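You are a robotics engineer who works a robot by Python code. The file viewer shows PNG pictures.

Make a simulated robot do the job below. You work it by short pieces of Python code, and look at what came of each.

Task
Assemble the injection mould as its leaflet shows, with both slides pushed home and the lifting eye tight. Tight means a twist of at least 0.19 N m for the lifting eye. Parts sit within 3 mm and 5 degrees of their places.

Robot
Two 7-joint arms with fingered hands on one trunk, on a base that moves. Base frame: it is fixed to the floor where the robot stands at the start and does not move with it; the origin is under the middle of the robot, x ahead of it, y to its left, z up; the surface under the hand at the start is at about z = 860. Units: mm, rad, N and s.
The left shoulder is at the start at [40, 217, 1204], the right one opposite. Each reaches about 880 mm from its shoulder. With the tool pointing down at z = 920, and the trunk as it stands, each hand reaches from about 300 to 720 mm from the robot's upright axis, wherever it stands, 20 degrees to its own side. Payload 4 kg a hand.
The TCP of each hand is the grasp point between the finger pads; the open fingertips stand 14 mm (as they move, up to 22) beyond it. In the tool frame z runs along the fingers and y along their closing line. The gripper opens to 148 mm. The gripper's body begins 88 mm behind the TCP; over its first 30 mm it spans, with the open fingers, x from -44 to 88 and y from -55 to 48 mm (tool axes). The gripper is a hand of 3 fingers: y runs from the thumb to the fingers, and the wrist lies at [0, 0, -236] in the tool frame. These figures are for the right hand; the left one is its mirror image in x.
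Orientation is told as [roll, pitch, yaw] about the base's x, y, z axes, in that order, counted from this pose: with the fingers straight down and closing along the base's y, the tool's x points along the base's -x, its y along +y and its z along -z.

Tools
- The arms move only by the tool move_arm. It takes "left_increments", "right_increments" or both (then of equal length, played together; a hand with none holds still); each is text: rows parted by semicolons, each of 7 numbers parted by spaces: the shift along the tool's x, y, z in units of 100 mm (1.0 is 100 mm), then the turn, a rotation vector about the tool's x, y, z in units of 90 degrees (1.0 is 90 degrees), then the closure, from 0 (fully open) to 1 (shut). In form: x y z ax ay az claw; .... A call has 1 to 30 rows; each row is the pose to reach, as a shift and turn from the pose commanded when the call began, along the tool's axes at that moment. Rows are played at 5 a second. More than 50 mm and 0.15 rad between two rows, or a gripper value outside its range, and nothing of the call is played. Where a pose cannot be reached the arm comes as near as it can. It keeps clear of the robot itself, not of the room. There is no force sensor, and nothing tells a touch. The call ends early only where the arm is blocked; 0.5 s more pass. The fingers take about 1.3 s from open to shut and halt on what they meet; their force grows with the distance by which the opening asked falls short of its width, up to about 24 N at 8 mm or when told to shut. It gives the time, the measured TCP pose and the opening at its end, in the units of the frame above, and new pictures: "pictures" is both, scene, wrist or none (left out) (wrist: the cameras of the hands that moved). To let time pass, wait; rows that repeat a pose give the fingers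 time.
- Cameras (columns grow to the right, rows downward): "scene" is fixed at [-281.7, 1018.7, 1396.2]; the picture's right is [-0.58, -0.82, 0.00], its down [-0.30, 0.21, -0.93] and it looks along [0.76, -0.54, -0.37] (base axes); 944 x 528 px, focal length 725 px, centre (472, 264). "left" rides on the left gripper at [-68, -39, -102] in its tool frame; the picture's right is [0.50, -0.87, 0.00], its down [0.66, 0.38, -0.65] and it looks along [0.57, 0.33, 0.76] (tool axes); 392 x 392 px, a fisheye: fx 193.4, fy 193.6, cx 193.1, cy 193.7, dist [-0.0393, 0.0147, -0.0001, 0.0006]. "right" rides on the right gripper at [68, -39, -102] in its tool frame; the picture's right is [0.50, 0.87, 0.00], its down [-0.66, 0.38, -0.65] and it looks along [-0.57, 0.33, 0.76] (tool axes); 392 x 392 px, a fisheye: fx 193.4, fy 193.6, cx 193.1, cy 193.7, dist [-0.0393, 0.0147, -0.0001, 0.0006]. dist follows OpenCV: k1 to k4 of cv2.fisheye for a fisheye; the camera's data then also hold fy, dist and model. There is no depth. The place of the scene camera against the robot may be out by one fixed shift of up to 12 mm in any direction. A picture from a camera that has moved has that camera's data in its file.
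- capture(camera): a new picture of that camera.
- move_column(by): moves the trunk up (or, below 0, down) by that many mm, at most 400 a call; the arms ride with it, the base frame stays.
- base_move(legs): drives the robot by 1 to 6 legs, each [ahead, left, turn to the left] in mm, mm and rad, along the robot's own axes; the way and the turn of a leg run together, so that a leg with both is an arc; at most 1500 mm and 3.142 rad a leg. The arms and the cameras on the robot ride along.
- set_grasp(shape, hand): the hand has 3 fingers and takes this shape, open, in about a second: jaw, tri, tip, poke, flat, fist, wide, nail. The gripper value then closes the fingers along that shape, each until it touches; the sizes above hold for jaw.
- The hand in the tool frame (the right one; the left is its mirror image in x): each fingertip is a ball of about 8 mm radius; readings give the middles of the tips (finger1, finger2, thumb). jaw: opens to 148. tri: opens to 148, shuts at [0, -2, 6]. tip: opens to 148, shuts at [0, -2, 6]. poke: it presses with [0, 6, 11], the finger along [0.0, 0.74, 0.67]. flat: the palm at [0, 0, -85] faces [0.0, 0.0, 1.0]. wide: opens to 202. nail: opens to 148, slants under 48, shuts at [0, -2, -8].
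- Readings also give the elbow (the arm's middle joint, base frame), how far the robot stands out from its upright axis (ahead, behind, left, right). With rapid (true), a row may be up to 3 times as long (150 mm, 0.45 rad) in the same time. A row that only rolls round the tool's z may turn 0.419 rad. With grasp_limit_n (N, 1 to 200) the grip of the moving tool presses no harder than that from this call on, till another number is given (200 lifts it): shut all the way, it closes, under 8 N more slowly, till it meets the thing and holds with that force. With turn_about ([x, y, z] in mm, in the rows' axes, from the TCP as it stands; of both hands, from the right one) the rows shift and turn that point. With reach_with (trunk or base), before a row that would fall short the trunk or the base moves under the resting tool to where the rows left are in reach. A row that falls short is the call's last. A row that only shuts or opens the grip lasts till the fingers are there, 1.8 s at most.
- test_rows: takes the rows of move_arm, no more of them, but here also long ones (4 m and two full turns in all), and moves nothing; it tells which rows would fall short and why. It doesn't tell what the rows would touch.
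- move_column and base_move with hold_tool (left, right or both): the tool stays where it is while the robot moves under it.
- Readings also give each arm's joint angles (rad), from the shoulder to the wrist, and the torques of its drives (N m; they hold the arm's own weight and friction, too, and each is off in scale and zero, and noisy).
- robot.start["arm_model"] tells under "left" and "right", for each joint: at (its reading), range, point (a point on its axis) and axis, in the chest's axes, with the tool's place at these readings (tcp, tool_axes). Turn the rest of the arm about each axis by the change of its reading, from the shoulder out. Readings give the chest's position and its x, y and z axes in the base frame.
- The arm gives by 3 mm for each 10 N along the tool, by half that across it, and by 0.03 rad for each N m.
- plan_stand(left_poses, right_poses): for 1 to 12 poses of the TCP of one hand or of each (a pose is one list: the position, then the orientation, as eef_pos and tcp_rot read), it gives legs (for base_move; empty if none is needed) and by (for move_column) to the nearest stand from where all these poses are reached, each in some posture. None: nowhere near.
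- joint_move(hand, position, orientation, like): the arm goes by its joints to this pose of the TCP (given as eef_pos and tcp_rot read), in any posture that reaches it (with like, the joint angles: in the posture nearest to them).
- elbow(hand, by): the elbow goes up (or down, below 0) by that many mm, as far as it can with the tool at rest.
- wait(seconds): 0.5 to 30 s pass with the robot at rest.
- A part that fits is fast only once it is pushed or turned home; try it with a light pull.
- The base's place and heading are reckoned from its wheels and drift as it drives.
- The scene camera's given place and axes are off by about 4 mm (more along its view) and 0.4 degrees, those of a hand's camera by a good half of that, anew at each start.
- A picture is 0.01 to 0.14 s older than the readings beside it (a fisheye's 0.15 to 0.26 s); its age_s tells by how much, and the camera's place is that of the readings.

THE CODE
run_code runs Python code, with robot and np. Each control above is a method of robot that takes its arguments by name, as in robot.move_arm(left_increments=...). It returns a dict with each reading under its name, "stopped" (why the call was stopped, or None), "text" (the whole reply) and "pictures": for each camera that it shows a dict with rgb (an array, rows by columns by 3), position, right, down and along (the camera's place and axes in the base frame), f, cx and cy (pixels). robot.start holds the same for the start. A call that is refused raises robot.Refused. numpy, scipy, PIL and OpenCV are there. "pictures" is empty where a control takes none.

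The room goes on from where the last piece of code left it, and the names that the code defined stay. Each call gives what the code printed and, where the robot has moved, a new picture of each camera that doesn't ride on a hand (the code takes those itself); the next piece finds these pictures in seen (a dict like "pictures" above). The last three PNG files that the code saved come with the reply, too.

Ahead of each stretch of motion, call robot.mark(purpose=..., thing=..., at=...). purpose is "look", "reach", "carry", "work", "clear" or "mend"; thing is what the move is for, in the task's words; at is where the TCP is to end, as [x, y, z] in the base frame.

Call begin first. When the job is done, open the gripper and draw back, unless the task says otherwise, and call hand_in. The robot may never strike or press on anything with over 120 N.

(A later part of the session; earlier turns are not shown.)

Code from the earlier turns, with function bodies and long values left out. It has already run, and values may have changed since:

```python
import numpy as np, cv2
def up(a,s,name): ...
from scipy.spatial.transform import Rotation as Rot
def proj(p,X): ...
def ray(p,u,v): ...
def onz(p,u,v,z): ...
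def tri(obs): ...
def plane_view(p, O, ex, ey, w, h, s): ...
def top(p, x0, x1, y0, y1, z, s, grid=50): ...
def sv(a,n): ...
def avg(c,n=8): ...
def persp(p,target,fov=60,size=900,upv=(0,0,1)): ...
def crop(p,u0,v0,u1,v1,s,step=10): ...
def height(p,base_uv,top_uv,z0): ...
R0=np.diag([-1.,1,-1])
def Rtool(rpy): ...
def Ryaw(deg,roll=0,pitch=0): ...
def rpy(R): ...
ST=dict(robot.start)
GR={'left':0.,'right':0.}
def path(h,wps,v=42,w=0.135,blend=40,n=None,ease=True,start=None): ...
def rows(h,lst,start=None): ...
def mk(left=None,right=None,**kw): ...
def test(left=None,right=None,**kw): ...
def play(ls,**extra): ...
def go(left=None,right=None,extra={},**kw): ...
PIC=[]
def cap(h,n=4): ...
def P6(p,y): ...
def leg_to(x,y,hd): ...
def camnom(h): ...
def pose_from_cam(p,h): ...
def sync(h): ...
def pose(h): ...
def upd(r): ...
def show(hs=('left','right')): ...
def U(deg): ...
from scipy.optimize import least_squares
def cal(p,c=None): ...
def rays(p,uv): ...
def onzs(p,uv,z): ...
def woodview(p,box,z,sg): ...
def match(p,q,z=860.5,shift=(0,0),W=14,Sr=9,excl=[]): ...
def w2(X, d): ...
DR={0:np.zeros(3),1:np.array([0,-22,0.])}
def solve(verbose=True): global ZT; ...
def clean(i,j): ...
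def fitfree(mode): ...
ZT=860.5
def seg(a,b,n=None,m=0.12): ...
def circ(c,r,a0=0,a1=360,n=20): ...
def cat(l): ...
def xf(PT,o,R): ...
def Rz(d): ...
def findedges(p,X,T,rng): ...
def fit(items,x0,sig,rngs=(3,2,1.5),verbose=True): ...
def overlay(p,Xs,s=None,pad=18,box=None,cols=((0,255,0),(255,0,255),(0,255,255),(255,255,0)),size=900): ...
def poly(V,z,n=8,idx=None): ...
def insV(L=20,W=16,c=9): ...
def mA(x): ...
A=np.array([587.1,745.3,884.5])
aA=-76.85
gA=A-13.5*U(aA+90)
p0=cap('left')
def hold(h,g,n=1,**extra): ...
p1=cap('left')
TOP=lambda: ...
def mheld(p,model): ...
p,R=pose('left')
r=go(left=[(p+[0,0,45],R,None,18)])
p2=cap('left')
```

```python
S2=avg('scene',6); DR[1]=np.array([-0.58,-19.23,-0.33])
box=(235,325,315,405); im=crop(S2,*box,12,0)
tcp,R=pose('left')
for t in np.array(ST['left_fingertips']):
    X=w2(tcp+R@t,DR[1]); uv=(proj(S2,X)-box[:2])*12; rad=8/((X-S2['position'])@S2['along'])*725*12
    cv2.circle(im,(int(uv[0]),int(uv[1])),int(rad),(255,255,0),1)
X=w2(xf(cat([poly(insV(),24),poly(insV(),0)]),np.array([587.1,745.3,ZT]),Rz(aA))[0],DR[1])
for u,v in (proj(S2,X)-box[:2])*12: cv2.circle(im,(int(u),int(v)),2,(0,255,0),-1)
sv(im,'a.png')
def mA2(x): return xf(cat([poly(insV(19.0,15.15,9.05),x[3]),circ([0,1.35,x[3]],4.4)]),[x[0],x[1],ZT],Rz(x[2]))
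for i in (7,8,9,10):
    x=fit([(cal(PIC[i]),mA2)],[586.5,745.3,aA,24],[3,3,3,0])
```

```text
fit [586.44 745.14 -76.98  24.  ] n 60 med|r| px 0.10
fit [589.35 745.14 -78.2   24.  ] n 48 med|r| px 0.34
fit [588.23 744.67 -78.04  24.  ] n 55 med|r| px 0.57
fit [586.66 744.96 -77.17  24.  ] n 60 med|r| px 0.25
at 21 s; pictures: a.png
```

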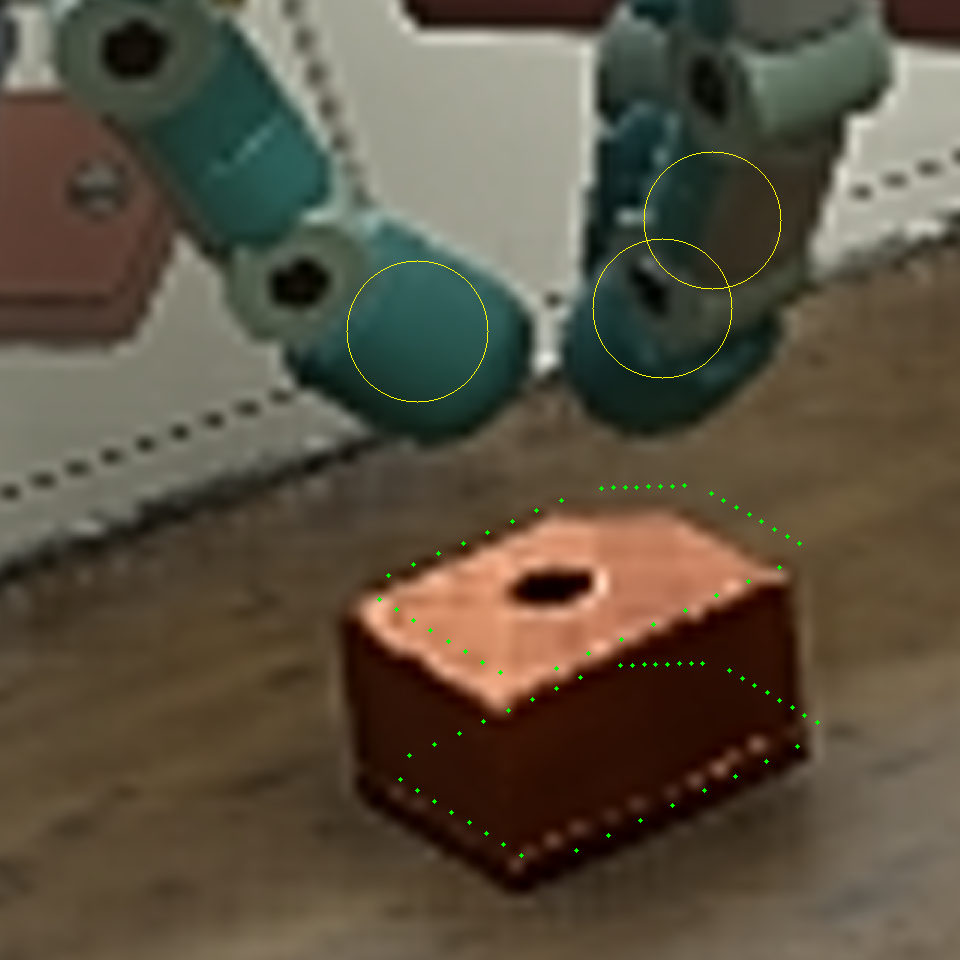

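```python
robot.mark(purpose='mend',thing='first insert',at=[575.4,745.2,884])
p,R=pose('left'); tg=np.array([575.4,745.2,884.]); Q=Ryaw(39.2)
lst=[(p+(tg-p)*s,Q,0.55) for s in (0.05,0.15,0.35,0.65,0.9,1.0)]
play({'left':lst})
r=hold('left',1.0,n=15,grasp_limit_n=200)
p1=cap('left'); up(p1['rgb'][60:300,60:330],4,'a.png')
```

```text
left [575.26 745.89 882.22] read [576.3 744.4 881.3] rpy [ 0.19 -0.18 39.28] w 66.2 
  tips [[-34.9, 19.6, 6.1], [36.1, 20.7, 6.0], [-0.1, -40.2, 5.8]] r [40.03 41.61 40.2 ] 
  q [-1.02, 2.26, 0.41, 1.88, -1.66, 0.95, 0.01] tq [11.96, 5.3, 4.94, -0.77, -0.12, 0.11, 0.0] elb [455.9, 920.8, 1302.6]
t 22.9 base [21.0, 576.6, -0.423] chest [27.7, 574.3, 1204.8] stopped None
left [575.14 745.91 882.37] read [576.1 744.4 881.3] rpy [ 0.12 -0.19 39.27] w 35.8 
  tips [[-22.0, 15.1, 4.9], [6.6, 4.3, 3.5], [0.6, -28.7, 4.2]] r [26.68  7.88 28.71] 
  q [-1.02, 2.25, 0.41, 1.88, -1.66, 0.95, 0.01] tq [12.79, 5.93, 4.78, -1.48, -0.14, -0.11, 0.07] elb [455.9, 920.8, 1302.6]
t 26.8 base [21.0, 576.6, -0.423] chest [27.5, 574.4, 1204.8] stopped None
pic 11 left
at 27 s; pictures: scene, a.png
```

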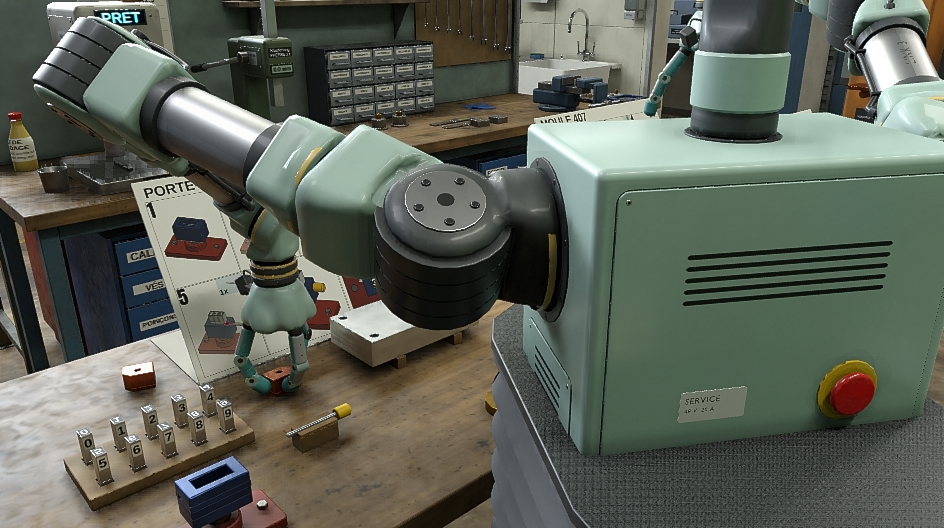

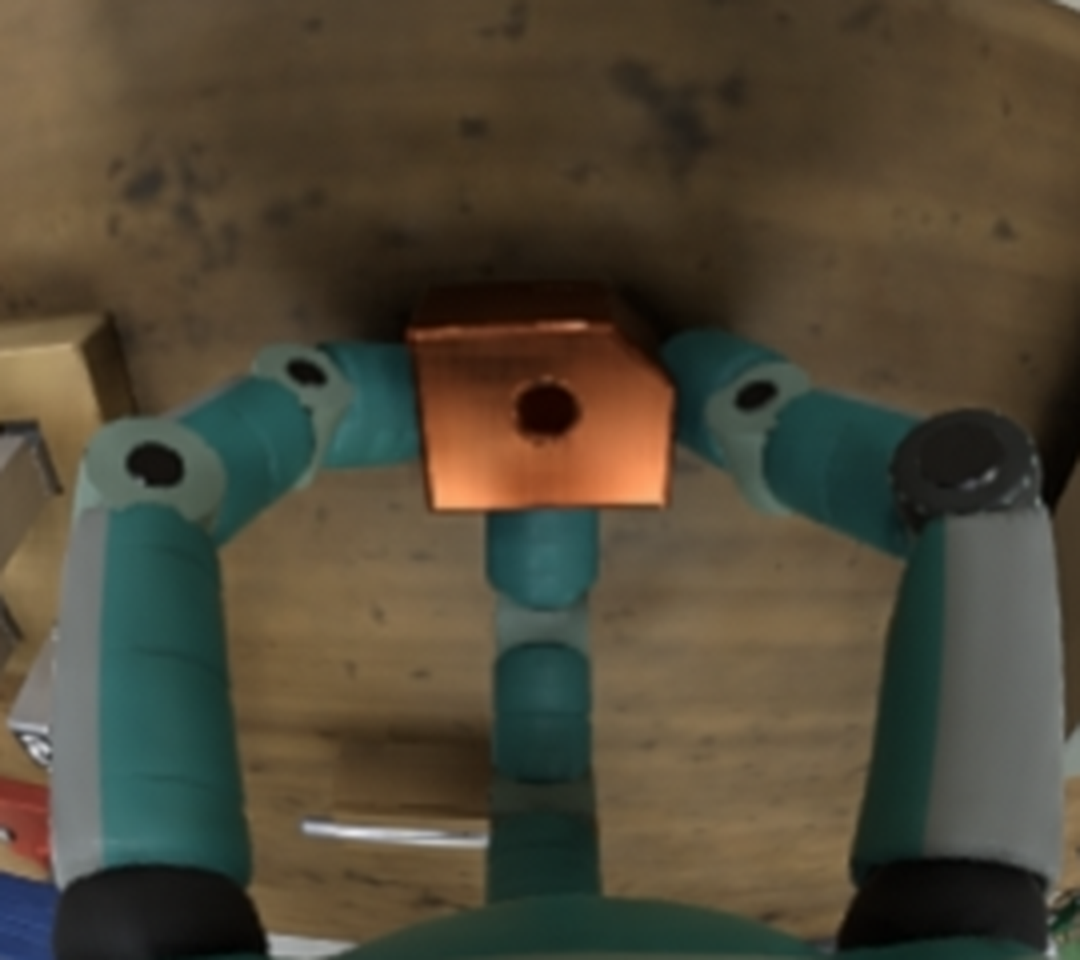

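```python
p,R=pose('left')
wp=[(p+[0,0,100],Ryaw(35),None,30),([450,400,1000],Ryaw(-50),None),([450,348,985],Ryaw(-57.5),None,30),([450,348,947],Ryaw(-57.5),None,18)]
test(left=wp)
robot.mark(purpose='carry',thing='first insert',at=[450,348,922])
r=go(left=wp)
p3=cap('left'); up(p3['rgb'],2.5,'a.png'); sv(top(cal(p3),380,530,200,430,907.5,5,10),'b.png')
```

```text
[20] left hand would fall short: row 11, 12, 13, 14, 15, 16, 17, 18, 19, 20 (row 11: joint 1, 2 at its end (1 is at the shoulder); short by 10.0 mm and 0.035 rad; another posture of the arm reaches the last pose; with reach_with the robot looks for a place from which the rows are in reach)
left fingertips at the last pose, as now bent (base frame): [[476.0, 337.0, 942.0], [451.0, 354.0, 944.0], [427.0, 332.0, 942.0]]
left [502.5  532.04 993.91] read [502.5 533.  993.7] rpy [ -0.15   0.18 -17.18] w 35.7 
  tips [[-24.4, 12.4, 5.4], [4.4, 2.0, 3.2], [0.6, -28.7, 4.2]] r [27.37  4.83 28.71] 
  q [-1.15, 2.56, 1.08, 1.95, -1.74, 1.44, -0.63] tq [15.58, 1.15, 6.27, -1.57, -0.15, -0.07, -0.03] elb [491.2, 801.4, 1320.3]
t 30.3 base [21.0, 576.6, -0.423] chest [26.3, 573.2, 1204.6] stopped None
pic 12 left
at 30 s; pictures: scene, a.png, b.png
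```

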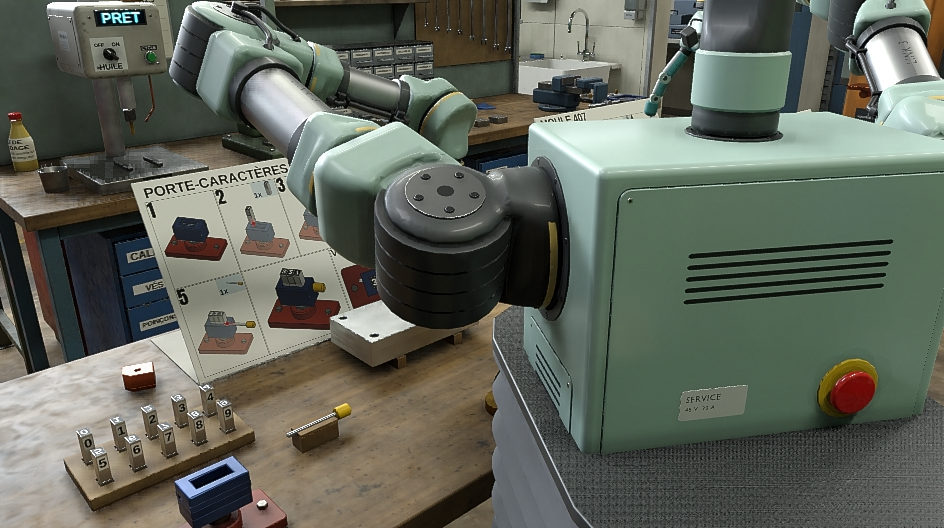

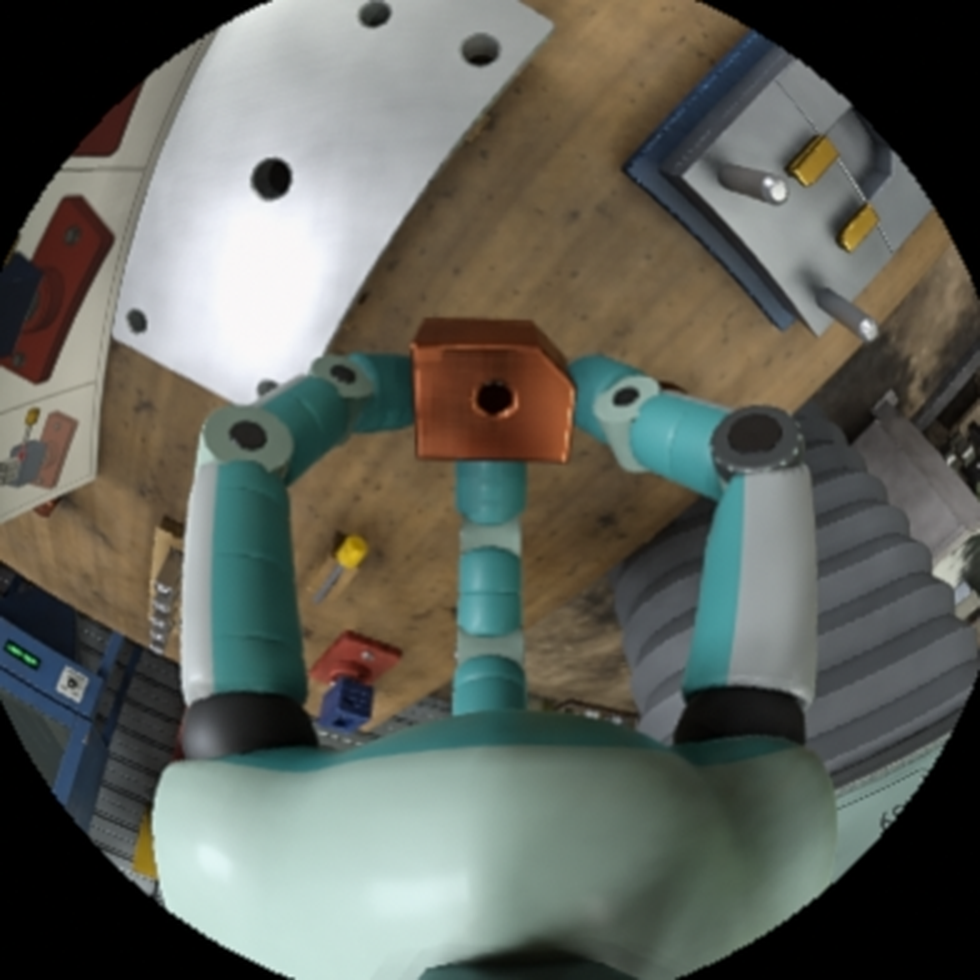

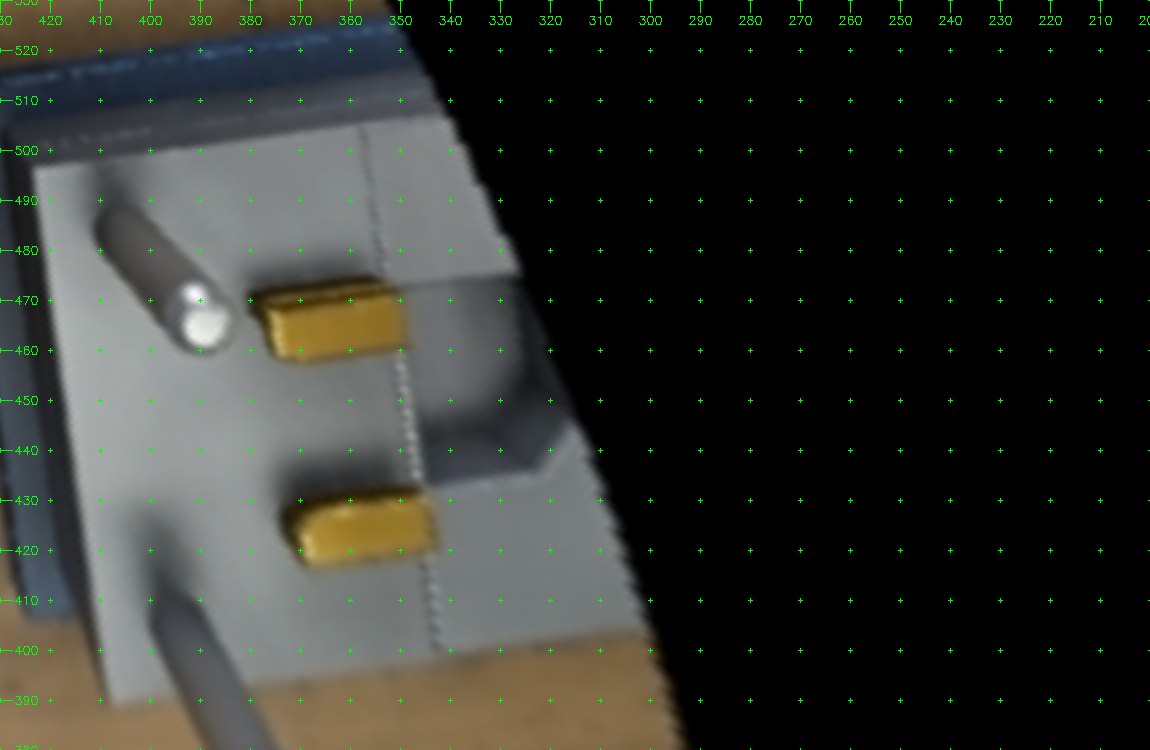

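```python
AM=robot.start['arm_model']
def fk(h,q):
    m=AM[h]; R=np.eye(3); t=np.zeros(3); pts=[]
    for i in range(7):
        a=np.array(m['axis'][i],float);a/=np.linalg.norm(a); c=np.array(m['point'][i],float); pts.append(R@c+t)
        Ri=Rot.from_rotvec(a*(q[i]-m['at'][i])).as_matrix(); t=R@(c-Ri@c)+t; R=R@Ri
    return R@np.array(m['tcp'])+t,R@np.array(m['tool_axes']).T,np.array(pts)
def chest(st):
    x,y,hd,z=st; return np.array([x,y,z])+Rz(hd)@np.array([7,1,0.]),Rz(hd)
def ik(h,st,p,R,q0,wm=1.0):
    o,C=chest(st); pl=C.T@(np.asarray(p,float)-o); Rl=C.T@R; rg=np.array(AM[h]['range'])
    def res(q):
        a,B,_=fk(h,q); mg=np.minimum(q-rg[:,0],rg[:,1]-q)
        return np.concatenate([(a-pl),200*Rot.from_matrix(B@Rl.T,).as_rotvec(),wm*3*np.maximum(0,0.3-mg),0.1*(q-q0)])
    s=least_squares(res,np.clip(q0,rg[:,0]+1e-3,rg[:,1]-1e-3),bounds=(rg[:,0],rg[:,1]),max_nfev=80); q=s.x
    mg=np.minimum(q-rg[:,0],rg[:,1]-q); return q,np.linalg.norm(s.fun[:6]),mg.min(),int(mg.argmin())+1,o+fk(h,q)[2]@C.T
q0=np.array(ST['left_joint angles'])
tg={'pockL':([450,348,922],-57.5),'pockLhi':([450,348,1000],-57.5),'pockR':([455,287,922],6),'pockRhi':([455,287,1000],6),'B':([727,906,883],73),'Bhi':([727,906,960],73)}
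for st in [(21,577,-55,1205),(21,577,-65,1205),(30,520,-55,1205),(35,480,-50,1205),(35,480,-58,1205),(35,480,-55,1130)]:
    print(st)
    for k,(p,y) in tg.items():
        q,er,mg,j,pts=ik('left',st,p,Ryaw(y),q0 if k[0]=='p' else np.array([-0.5,2.1,0.3,1.2,-1.6,1.2,0.5])); print('  ',k,'err %.1f margin %.2f j%d'%(er,mg,j),q,'elb',pts[3].round())
Sx=avg('scene',2)
for uv in [(520,304),(492,322),(490,345),(500,378),(560,490)]:
    X=onz(Sx,*uv,1068); print(uv,Rz(24.2+0.33)@(X-np.array([20,557,0])))
```

```text
(21, 577, -55, 1205)
   pockL err 0.0 margin 0.05 j2 [-1.1   2.51  0.7   2.04 -1.72  1.05 -0.7 ] elb [ 547.  548. 1328.]
   pockLhi err 0.0 margin 0.12 j2 [-0.98  2.44  0.83  2.05 -1.65  1.29 -0.86] elb [ 546.  582. 1355.]
   pockR err 14.2 margin 0.00 j2 [-1.15  2.57  0.78  1.88 -1.64  1.06  0.3 ] elb [ 541.  525. 1318.]
   pockRhi err 0.0 margin 0.00 j2 [-1.07  2.57  0.91  1.83 -1.6   1.33  0.15] elb [ 534.  532. 1345.]
   B err 0.0 margin 0.68 j2 [ 0.13  1.89 -1.28  1.2  -0.83  0.94 -0.62] elb [ 512.  872. 1294.]
   Bhi err 0.0 margin 0.56 j2 [ 0.35  2.01 -1.27  1.25 -1.08  1.16 -0.59] elb [ 482.  892. 1330.]
(21, 577, -65, 1205)
   pockL err 0.0 margin 0.20 j1 [-0.95  2.34  0.49  2.18 -1.79  0.99 -0.58] elb [ 560.  529. 1340.]
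   pockLhi err 0.0 margin 0.30 j1 [-0.85  2.21  0.71  2.19 -1.74  1.36 -0.79] elb [ 570.  576. 1344.]
   pockR err 0.0 margin 0.11 j1 [-1.05  2.44  0.6   1.98 -1.66  1.02  0.4 ] elb [ 547.  486. 1331.]
   pockRhi err 0.0 margin 0.20 j2 [-0.93  2.36  0.74  1.98 -1.63  1.29  0.25] elb [ 552.  521. 1354.]
   B err 0.0 margin 0.65 j2 [ 0.09  1.91 -1.75  1.17 -0.11  0.88 -1.11] elb [ 549.  792. 1301.]
   Bhi err 51.0 margin 0.00 j4 [-1.1   1.5  -2.3   0.03  1.07  2.17 -1.59] elb [ 541.  829. 1204.]
(30, 520, -55, 1205)
   pockL err 0.0 margin 0.13 j1 [-1.02  2.42  0.6   2.24 -1.85  1.02 -0.58] elb [ 565.  530. 1336.]
   pockLhi err 0.0 margin 0.24 j2 [-0.89  2.32  0.77  2.25 -1.72  1.29 -0.78] elb [ 563.  573. 1357.]
   pockR err 0.0 margin 0.04 j2 [-1.1   2.53  0.71  2.04 -1.72  1.05  0.42] elb [ 554.  486. 1327.]
   pockRhi err 0.0 margin 0.11 j2 [-0.99  2.46  0.84  2.05 -1.65  1.29  0.26] elb [ 554.  520. 1355.]
   B err 0.0 margin 0.70 j2 [ 0.24  1.86 -1.5   1.07 -0.68  0.99 -0.86] elb [ 515.  827. 1282.]
   Bhi err 0.0 margin 0.57 j2 [ 0.45  2.   -1.45  1.12 -1.    1.2  -0.79] elb [ 484.  848. 1320.]
(35, 480, -50, 1205)
   pockL err 0.0 margin 0.12 j1 [-1.03  2.43  0.62  2.29 -1.89  1.03 -0.57] elb [ 566.  530. 1335.]
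   pockLhi err 0.0 margin 0.21 j4 [-0.9   2.34  0.8   2.3  -1.74  1.29 -0.79] elb [ 561.  574. 1358.]
   pockR err 0.0 margin 0.02 j2 [-1.11  2.55  0.73  2.1  -1.77  1.06  0.44] elb [ 558.  484. 1327.]
   pockRhi err 0.0 margin 0.09 j2 [-0.99  2.48  0.87  2.11 -1.67  1.29  0.27] elb [ 555.  518. 1357.]
   B err 0.0 margin 0.76 j2 [ 0.04  1.81 -1.26  0.96 -0.72  1.07 -0.93] elb [ 508.  813. 1266.]
   Bhi err 0.0 margin 0.63 j2 [ 0.3   1.93 -1.29  1.01 -1.    1.27 -0.88] elb [ 482.  829. 1307.]
(35, 480, -58, 1205)
   pockL err 0.0 margin 0.12 j4 [-0.91  2.3   0.44  2.4  -1.97  1.   -0.47] elb [ 577.  514. 1343.]
   pockLhi err 0.0 margin 0.11 j4 [-0.85  2.11  0.78  2.41 -1.85  1.44 -0.77] elb [ 586.  574. 1328.]
   pockR err 0.0 margin 0.14 j1 [-1.01  2.41  0.59  2.22 -1.83  1.02  0.54] elb [ 571.  468. 1336.]
   pockRhi err 0.0 margin 0.26 j2 [-0.89  2.31  0.75  2.23 -1.71  1.3   0.34] elb [ 571.  511. 1356.]
   B err 0.0 margin 0.75 j2 [ 0.    1.81 -1.73  0.91 -0.09  1.07 -1.3 ] elb [ 544.  754. 1265.]
   Bhi err 0.0 margin 0.59 j2 [ 0.21  1.98 -1.73  0.97 -0.4   1.18 -1.2 ] elb [ 519.  767. 1320.]
(35, 480, -55, 1130)
   pockL err 0.0 margin 0.14 j4 [-0.85  2.22  0.74  2.37 -1.79  1.33 -0.75] elb [ 574.  571. 1272.]
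   pockLhi err 0.0 margin 0.20 j4 [-0.8   2.15  1.    2.31 -1.7   1.66 -0.95] elb [ 572.  596. 1275.]
   pockR err 0.0 margin 0.19 j2 [-0.93  2.38  0.79  2.18 -1.7   1.28  0.32] elb [ 565.  512. 1282.]
   pockRhi err 0.0 margin 0.25 j2 [-0.87  2.31  1.01  2.13 -1.65  1.59  0.15] elb [ 564.  538. 1291.]
   B err 0.0 margin 0.59 j2 [ 0.55  1.97 -1.58  0.99 -0.98  1.27 -0.93] elb [ 486.  818. 1229.]
   Bhi err 0.0 margin 0.52 j2 [ 0.72  2.05 -1.38  0.96 -1.4   1.6  -0.94] elb [ 461.  836. 1242.]
(520, 304) [ 222.53  113.16 1068.  ]
(492, 322) [ 185.28  151.97 1068.  ]
(490, 345) [ 137.02  164.25 1068.  ]
(500, 378) [  75.35  168.3  1068.  ]
(560, 490) [ -78.19  160.57 1068.  ]
at 30 s; pictures: none, as the robot has not moved
```

```python
for st in [(28,535,-64,1205)]:
    for k,(p,y) in tg.items():
        q,er,mg,j,pts=ik('left',st,p,Ryaw(y),q0 if k[0]=='p' else np.array([0.1,1.9,-1.6,1.1,-0.3,1.0,-1.0])); print('  ',k,'err %.1f margin %.2f j%d'%(er,mg,j),q,'elb',pts[3].round())
def go(left=None,right=None,extra={},force=False,**kw):
    ls=mk(left,right,**kw)
    t=robot.test_rows(**{h+'_increments':rows(h,l) for h,l in ls.items()})['text']
    if 'short' in t and not force: raise RuntimeError(t)
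    return play(ls,**extra)
lg=leg_to(28,535,-64); print(lg)
robot.mark(purpose='carry',thing='first insert',at=[450,348,922])
r=upd(robot.base_move(legs=[lg],hold_tool='left')); show()
p4=cap('left'); up(p4['rgb'],2,'a.png'); sv(top(cal(p4),380,530,260,460,907.5,5,10),'b.png')
```

```text
pockL err 0.0 margin 0.20 j4 [-0.89  2.29  0.42  2.31 -1.89  0.99 -0.5 ] elb [ 572.  518. 1343.]
   pockLhi err 0.0 margin 0.20 j4 [-0.85  2.1   0.77  2.32 -1.83  1.46 -0.77] elb [ 587.  575. 1325.]
   pockR err 0.0 margin 0.15 j1 [-1.    2.39  0.55  2.12 -1.75  1.01  0.5 ] elb [ 562.  474. 1336.]
   pockRhi err 0.0 margin 0.27 j2 [-0.88  2.3   0.71  2.12 -1.68  1.3   0.31] elb [ 566.  514. 1355.]
   B err 0.0 margin 0.64 j3 [ 0.24  1.88 -1.92  1.06 -0.13  0.95 -1.19] elb [ 546.  775. 1287.]
   Bhi err 0.0 margin 0.53 j2 [ 0.23  2.04 -1.84  1.11 -0.28  1.07 -1.16] elb [ 527.  776. 1341.]
[34.676471439911765, -25.500649762591276, -0.6940107212763709]
left [505.16 535.48 993.13] read [504.1 534.3 993. ] rpy [  0.02   0.43 -17.09] w 35.3 
  tips [[-24.1, 13.8, 5.7], [5.2, 2.0, 3.7], [0.6, -28.7, 4.2]] r [27.77  5.57 28.71] 
  q [-0.77, 1.26, 1.08, 2.52, -2.43, 2.47, -1.0] tq [1.89, 10.72, 5.17, -0.49, -0.03, 0.1, 0.06] elb [540.3, 797.7, 1134.9]
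right [  41.25 -136.8  1200.67] read [  40.7 -139.9 1202. ] rpy [  -0.17    0.01 -143.65] w 148.0 
  tips [[71.3, 41.1, 6.0], [-70.9, 41.2, 5.4], [-0.2, -81.8, 5.7]] r [82.3 82.  81.8] 
  q [2.07, 0.45, -1.9, 0.81, -2.0, 2.27, 2.48] tq [18.54, -2.21, 4.48, -2.76, -0.07, 0.09, 0.0] elb [-133.2, 75.3, 1360.8]
t 36.7 base [31.1, 537.1, -1.113] chest [32.7, 532.1, 1204.8] stopped None
pic 13 left
at 37 s; pictures: scene, a.png, b.png
```

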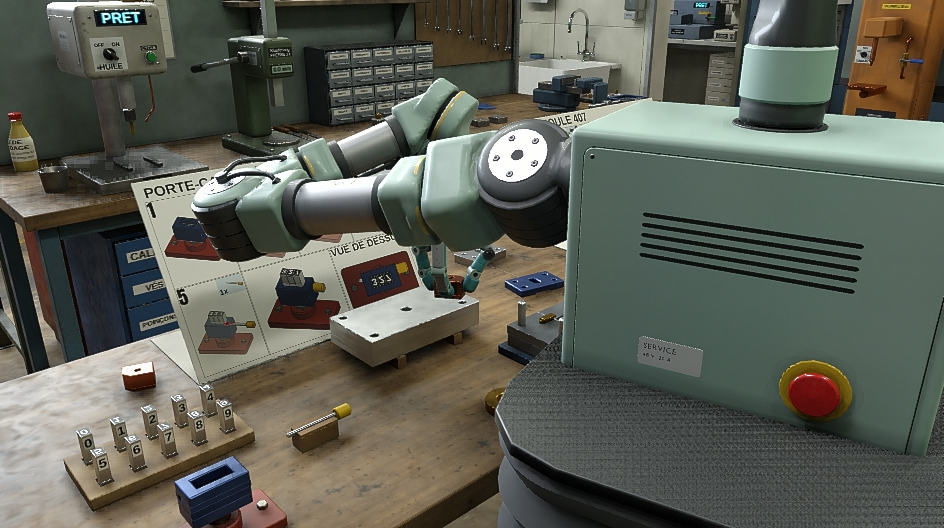

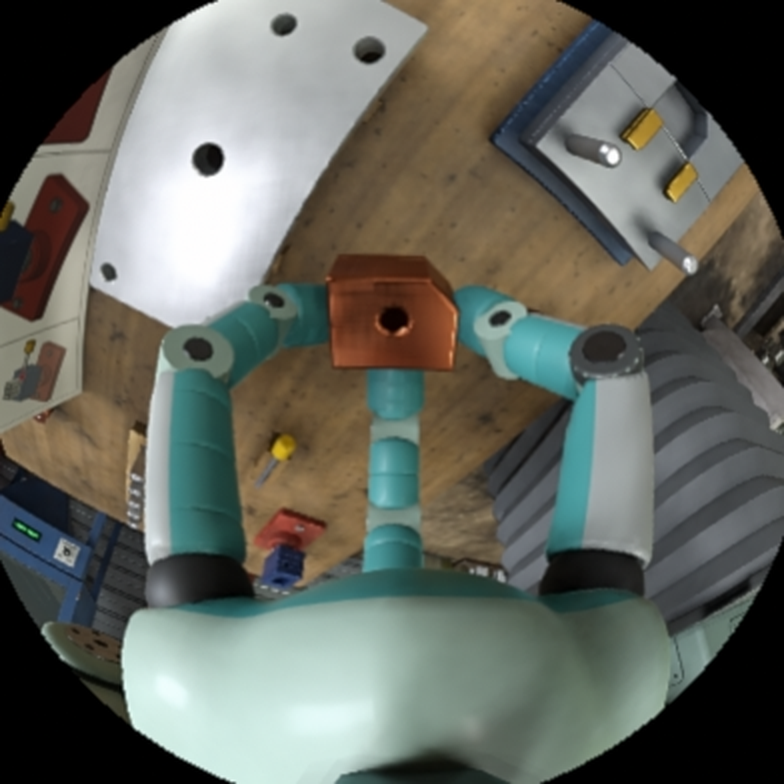

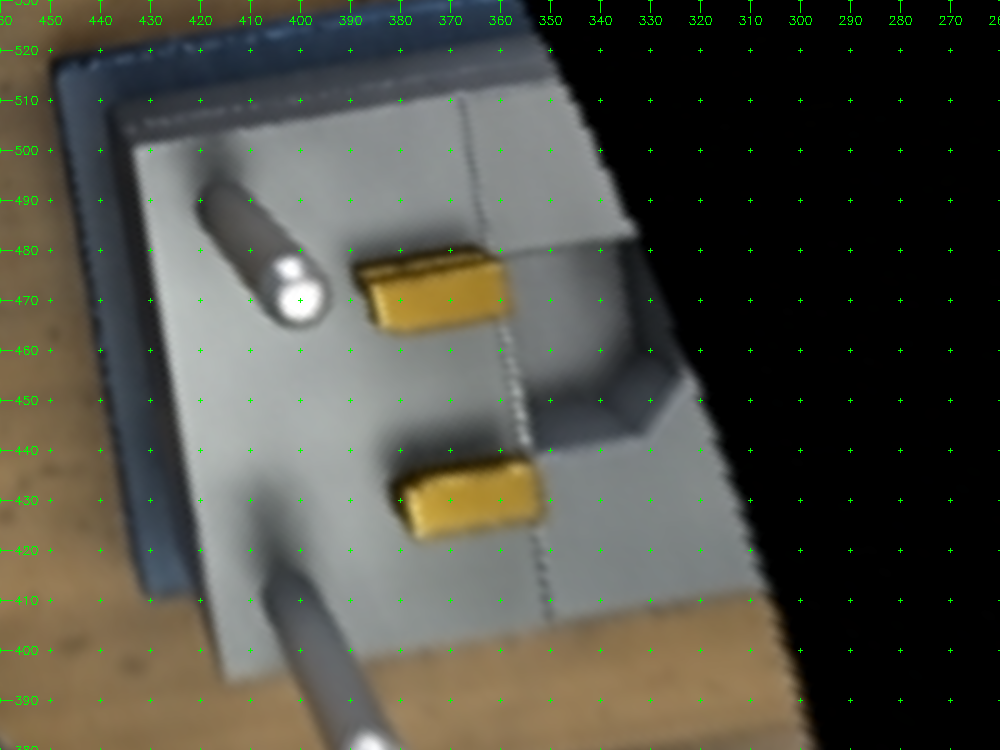

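```python
def insM(L=19.0,W=15.15,c=9.05,H=24,bv=0.7,side=True):
    l=[poly(insV(L,W,c),0),circ([0,1.35,0],4.4)]
    if side: l.append(poly(insV(L+bv,W+bv,c+0.3),-H+3,idx=[2,3]))
    return cat(l)
def heldfit(p,model,x0,sig,**kw):
    q=cal(p); tcp,R=p['tcp0'],p['R0']; yaw=np.degrees(rpy(R)[2]); Rh=R@R0   # hand frame: z up, yaw with the hand
    m=lambda x: xf(model,tcp+Rh@x[:3],Rh@Rz(x[3])@Rot.from_rotvec(np.radians([x[4],x[5],0])).as_matrix())
    x=fit([(q,m)],x0,sig,**kw); return x,m(x)[0]
ims=[]
for p in (PIC[11],p3,p4):
    x,X=heldfit(p,insM(),[*(13.5*U(-30))[:2],2.5,-119,0,0],[3,3,2,4,3,3],rngs=(3,2,1.5,1.2)); ims.append(cv2.resize(overlay(cal(p),[X],pad=10),(460,440)))
sv(np.hstack(ims),'a.png')
wp=[([470,410,1000],Ryaw(-45),None),([458.5,355,985],Ryaw(-54),None,30),([458.5,355,949],Ryaw(-54),None,18)]
test(left=wp)
```

```text
fit [  12.23  -10.76    2.9  -118.89   -0.15    2.54] n 63 med|r| px 0.21
fit [  10.11   -6.44    2.64 -109.03   -0.59   -2.84] n 23 med|r| px 0.39
fit [  12.19   -5.89    2.05 -120.85    2.03   -1.14] n 17 med|r| px 0.14
[9] every row is in reach
left fingertips at the last pose, as now bent (base frame): [[481.0, 343.0, 945.0], [454.0, 360.0, 946.0], [432.0, 337.0, 945.0]]
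at 37 s; pictures: scene, a.png
```

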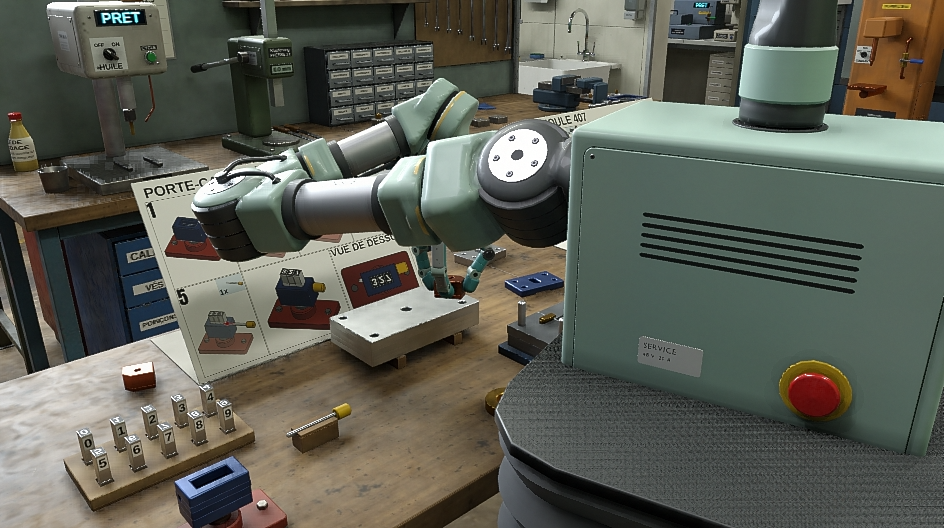

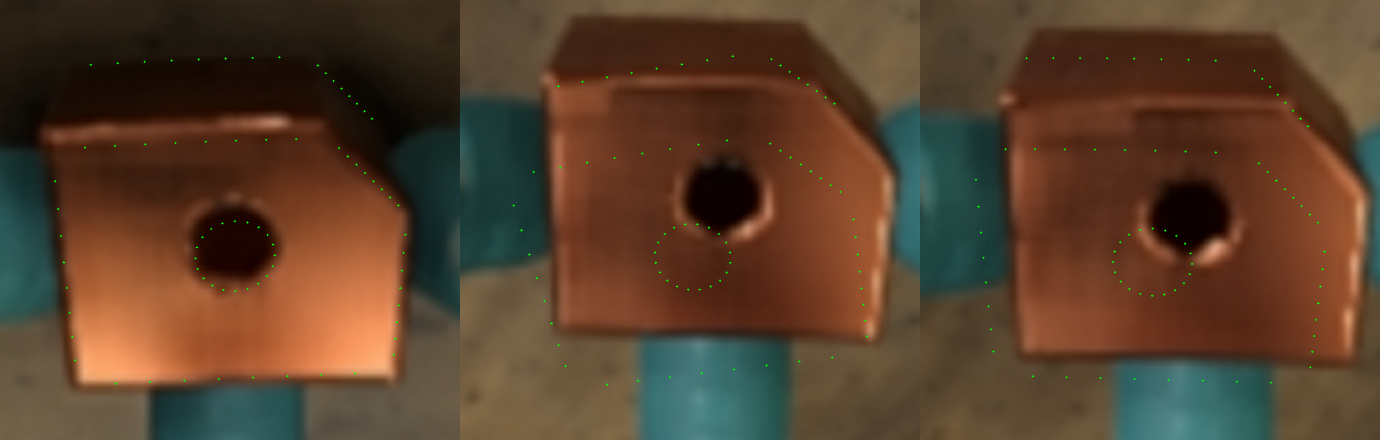

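```python
def gam(im,g=0.7): return (255*(im/255.)**g).astype(np.uint8)
sv(gam(np.hstack([crop(PIC[11],155,118,240,195,8),crop(p4,155,118,240,195,8)])),'a.png')
sv(crop(avg('scene',6),405,235,505,315,11),'b.png')
```

```text
at 37 s; pictures: a.png, b.png
```

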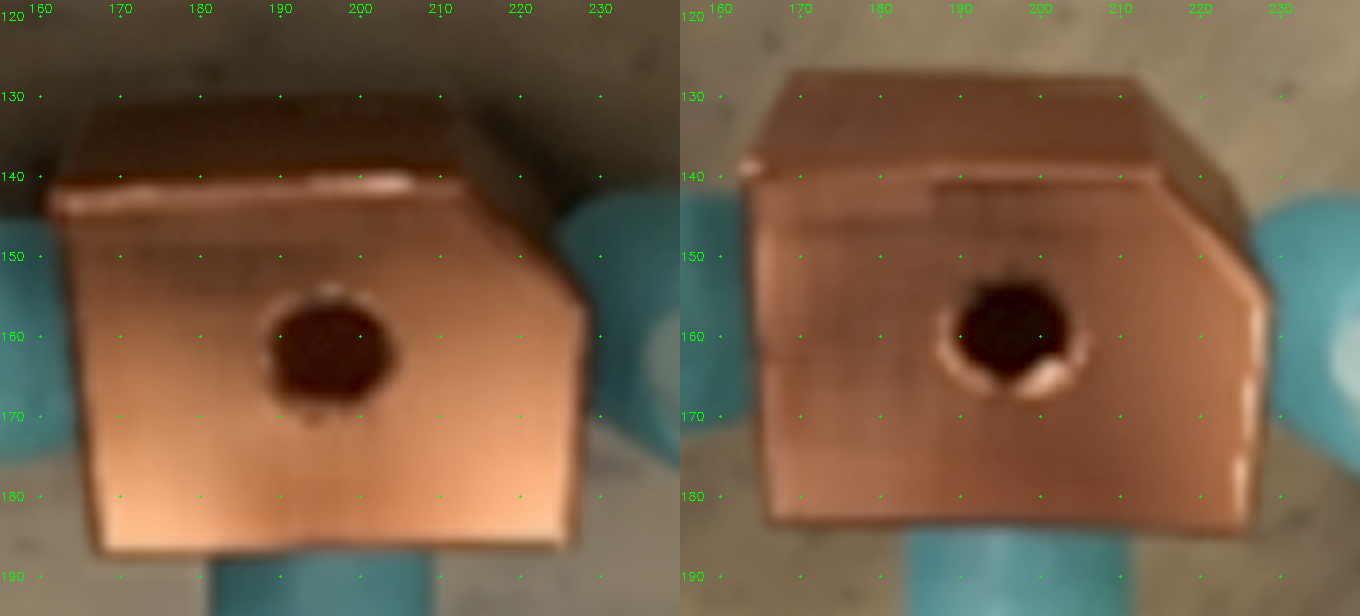

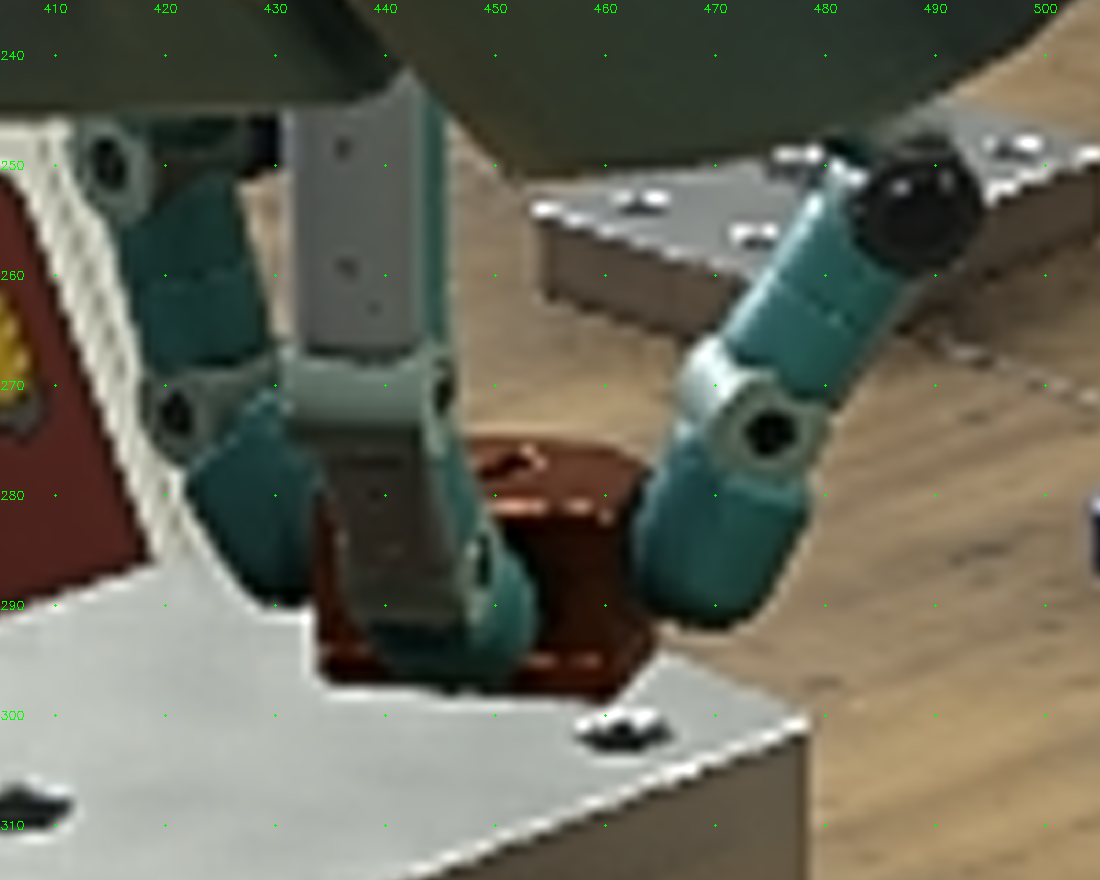

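```python
def pnp(p,P3,uv,x0,sig):
    q=cal(p); tcp,R=p['tcp0'],p['R0']; Rh=R@R0; x0=np.array(x0,float); sig=np.array(sig,float)
    f=lambda x:(P3(x)@(Rh@Rz(x[3])@Rot.from_rotvec(np.radians([x[4],x[5],0])).as_matrix()).T+tcp+Rh@x[:3])
    s=least_squares(lambda x:np.concatenate([(proj(q,f(x))-uv).ravel()/0.35,(x-x0)/sig]),x0)
    print('pnp',s.x,'rms px %.2f'%(np.std(s.fun[:uv.size])*0.35),'sd',np.sqrt(np.diag(np.linalg.inv(s.jac.T@s.jac)))); return s.x
def IP(x,nb=3):
    L,W,c,H=x[6:10]; return np.array([(-L,W,0),(L-c,W,0),(L,W-c,0),(L,-W,0),(-L,-W,0),(-L,W,-H),(L-c,W,-H),(L,W-c,-H)][:5+nb],float)
uv11=np.array([(161,142.8),(212.8,141.2),(228.7,156.5),(226.8,186.8),(167,188),(166.8,131),(210.5,129.5)])
uv13=np.array([(162.5,138.7),(215,139.8),(229,155.3),(226.2,184.9),(165.7,183.3),(169,127),(212,127.8),(224.6,141)])
pnp(PIC[11],lambda x:IP(x,2),uv11,[12,-10,2,-119,0,0,20,16,9.5,22],[5,5,1.5,5,1,1,1,1,1,2])
pnp(p4,IP,uv13,[12,-10,2,-119,0,0,20,16,9.5,22],[5,5,3,5,5,5,.01,.01,.5,.5])
```

```text
pnp [  12.12  -10.42    2.07 -117.75   -2.01   -1.14   19.93   16.43    9.94   20.86] rms px 0.20 sd [0.77 0.42 1.36 0.31 0.72 0.49 0.28 0.27 0.22 0.88]
pnp [  13.16  -11.12    0.5  -120.57   -2.85   -1.67   20.     16.      9.65   22.62] rms px 0.32 sd [0.22 0.15 0.41 0.29 0.53 0.45 0.01 0.01 0.14 0.4 ]
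at 37 s; pictures: none, as the robot has not moved
```

```python
wp=[([470,410,1000],Ryaw(-45),None),([460.6,360.2,985],Ryaw(-52.1),None,30),([460.6,360.2,948],Ryaw(-52.1),None,18)]
r=go(left=wp)
p5=cap('left'); up(p5['rgb'],2.5,'a.png'); sv(top(cal(p5),380,540,200,440,907.5,5,10),'b.png')
```

```text
left [459.99 358.09 947.77] read [460.5 358.4 949.2] rpy [ -0.04  -0.18 -52.22] w 35.4 
  tips [[-24.1, 13.8, 5.7], [5.2, 2.0, 3.7], [0.6, -28.7, 4.2]] r [27.77  5.57 28.71] 
  q [-0.92, 2.1, 0.64, 2.34, -1.95, 1.3, -0.58] tq [11.03, 6.83, 6.08, -0.07, 0.01, 0.06, 0.06] elb [591.6, 575.8, 1311.0]
t 39.7 base [31.1, 537.1, -1.111] chest [31.6, 530.9, 1206.4] stopped None
pic 14 left
at 40 s; pictures: scene, a.png, b.png
```

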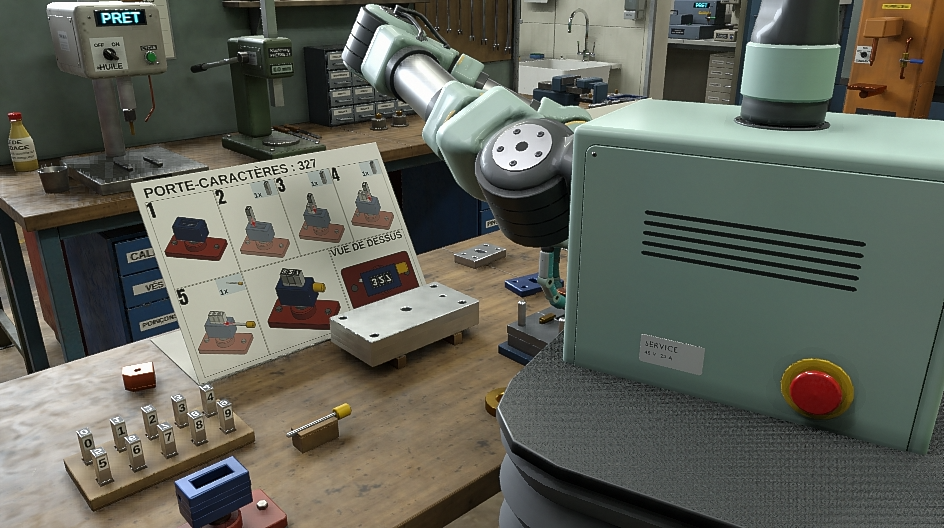

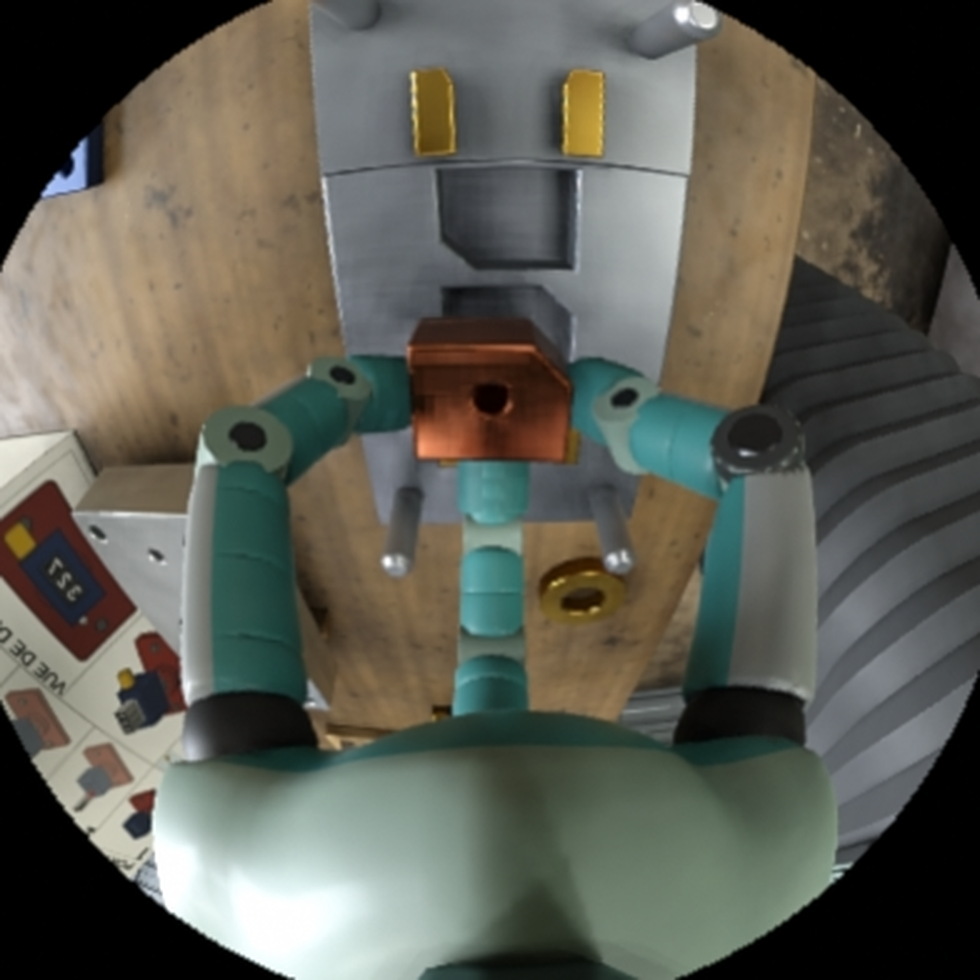

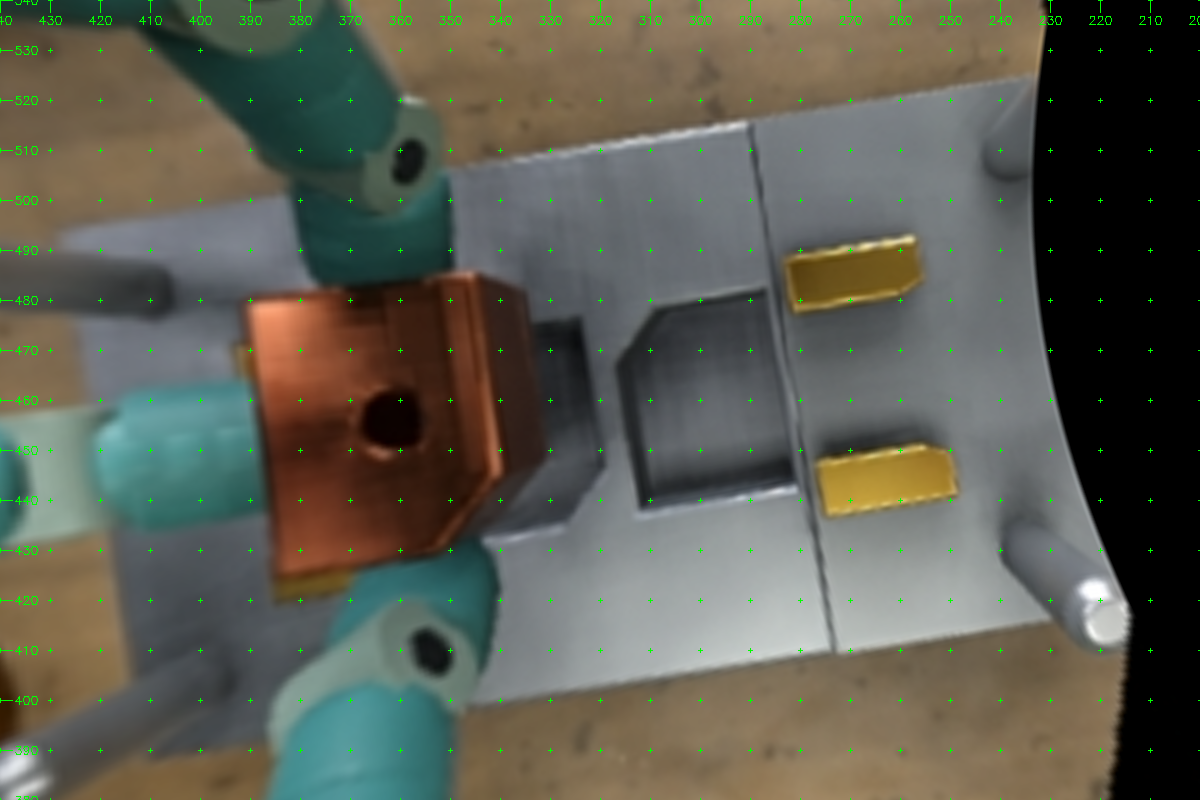

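```python
ZM=907.5
def pocket(side,L,W,c,off,z=0,idx=None,n=8):
    # side=-1: right pocket (at -Y), +1: left pocket
    V=np.array(insV(L,W,c))+[0,-off]
    return poly(V*(1 if side<0 else -1),z,n,idx)
def mM(x):
    L,W,c,off,PW,sm=x[4:10]
    l=[pocket(-1,L,W,c,off),pocket(1,L,W,c,off,idx=[2,3]),seg([-PW,-sm,0],[-25,-sm,0],5),seg([PW,-sm,0],[25,-sm,0],5),seg([PW,-90,0],[PW,25,0],16),seg([-PW,-90,0],[-PW,25,0],16)]
    return xf(cat(l),[x[0],x[1],x[3]],Rz(x[2]))
q=cal(p5)
xm=fit([(q,mM)],[455.5,318.5,8.2,ZM,21,16.7,9.5,18.5,53.5,37.5],[3,3,2,0,1,1,1,1,1,1],rngs=(3,2,1.5,1.2))
def insS(x): 
    L,W,c,H=20,16,9.65,22.6
    return cat([poly(insV(L,W,c),0,idx=[0,1,4]),poly(insV(L,W,c),-H,idx=[2,3]),seg([-L,W,0],[-L,W,-H],6),circ([0,1.35,0.5],4.6)])
xi,X=heldfit(p5,insS(0),[13.16,-11.12,0.5,-120.57,-2.85,-1.67],[2,2,1,2,1,1],rngs=(2,1.5,1.2))
sv(overlay(q,[mM(xm)[0],X],box=(140,50,260,200),s=7),'a.png')
```

```text
fit [456.99 318.     9.1  907.5   19.92  16.09   9.82  18.76  54.1   36.06] n 98 med|r| px 0.15
fit [  13.87  -11.66    0.7  -120.83   -5.29   -0.75] n 62 med|r| px 0.35
at 40 s; pictures: a.png
```

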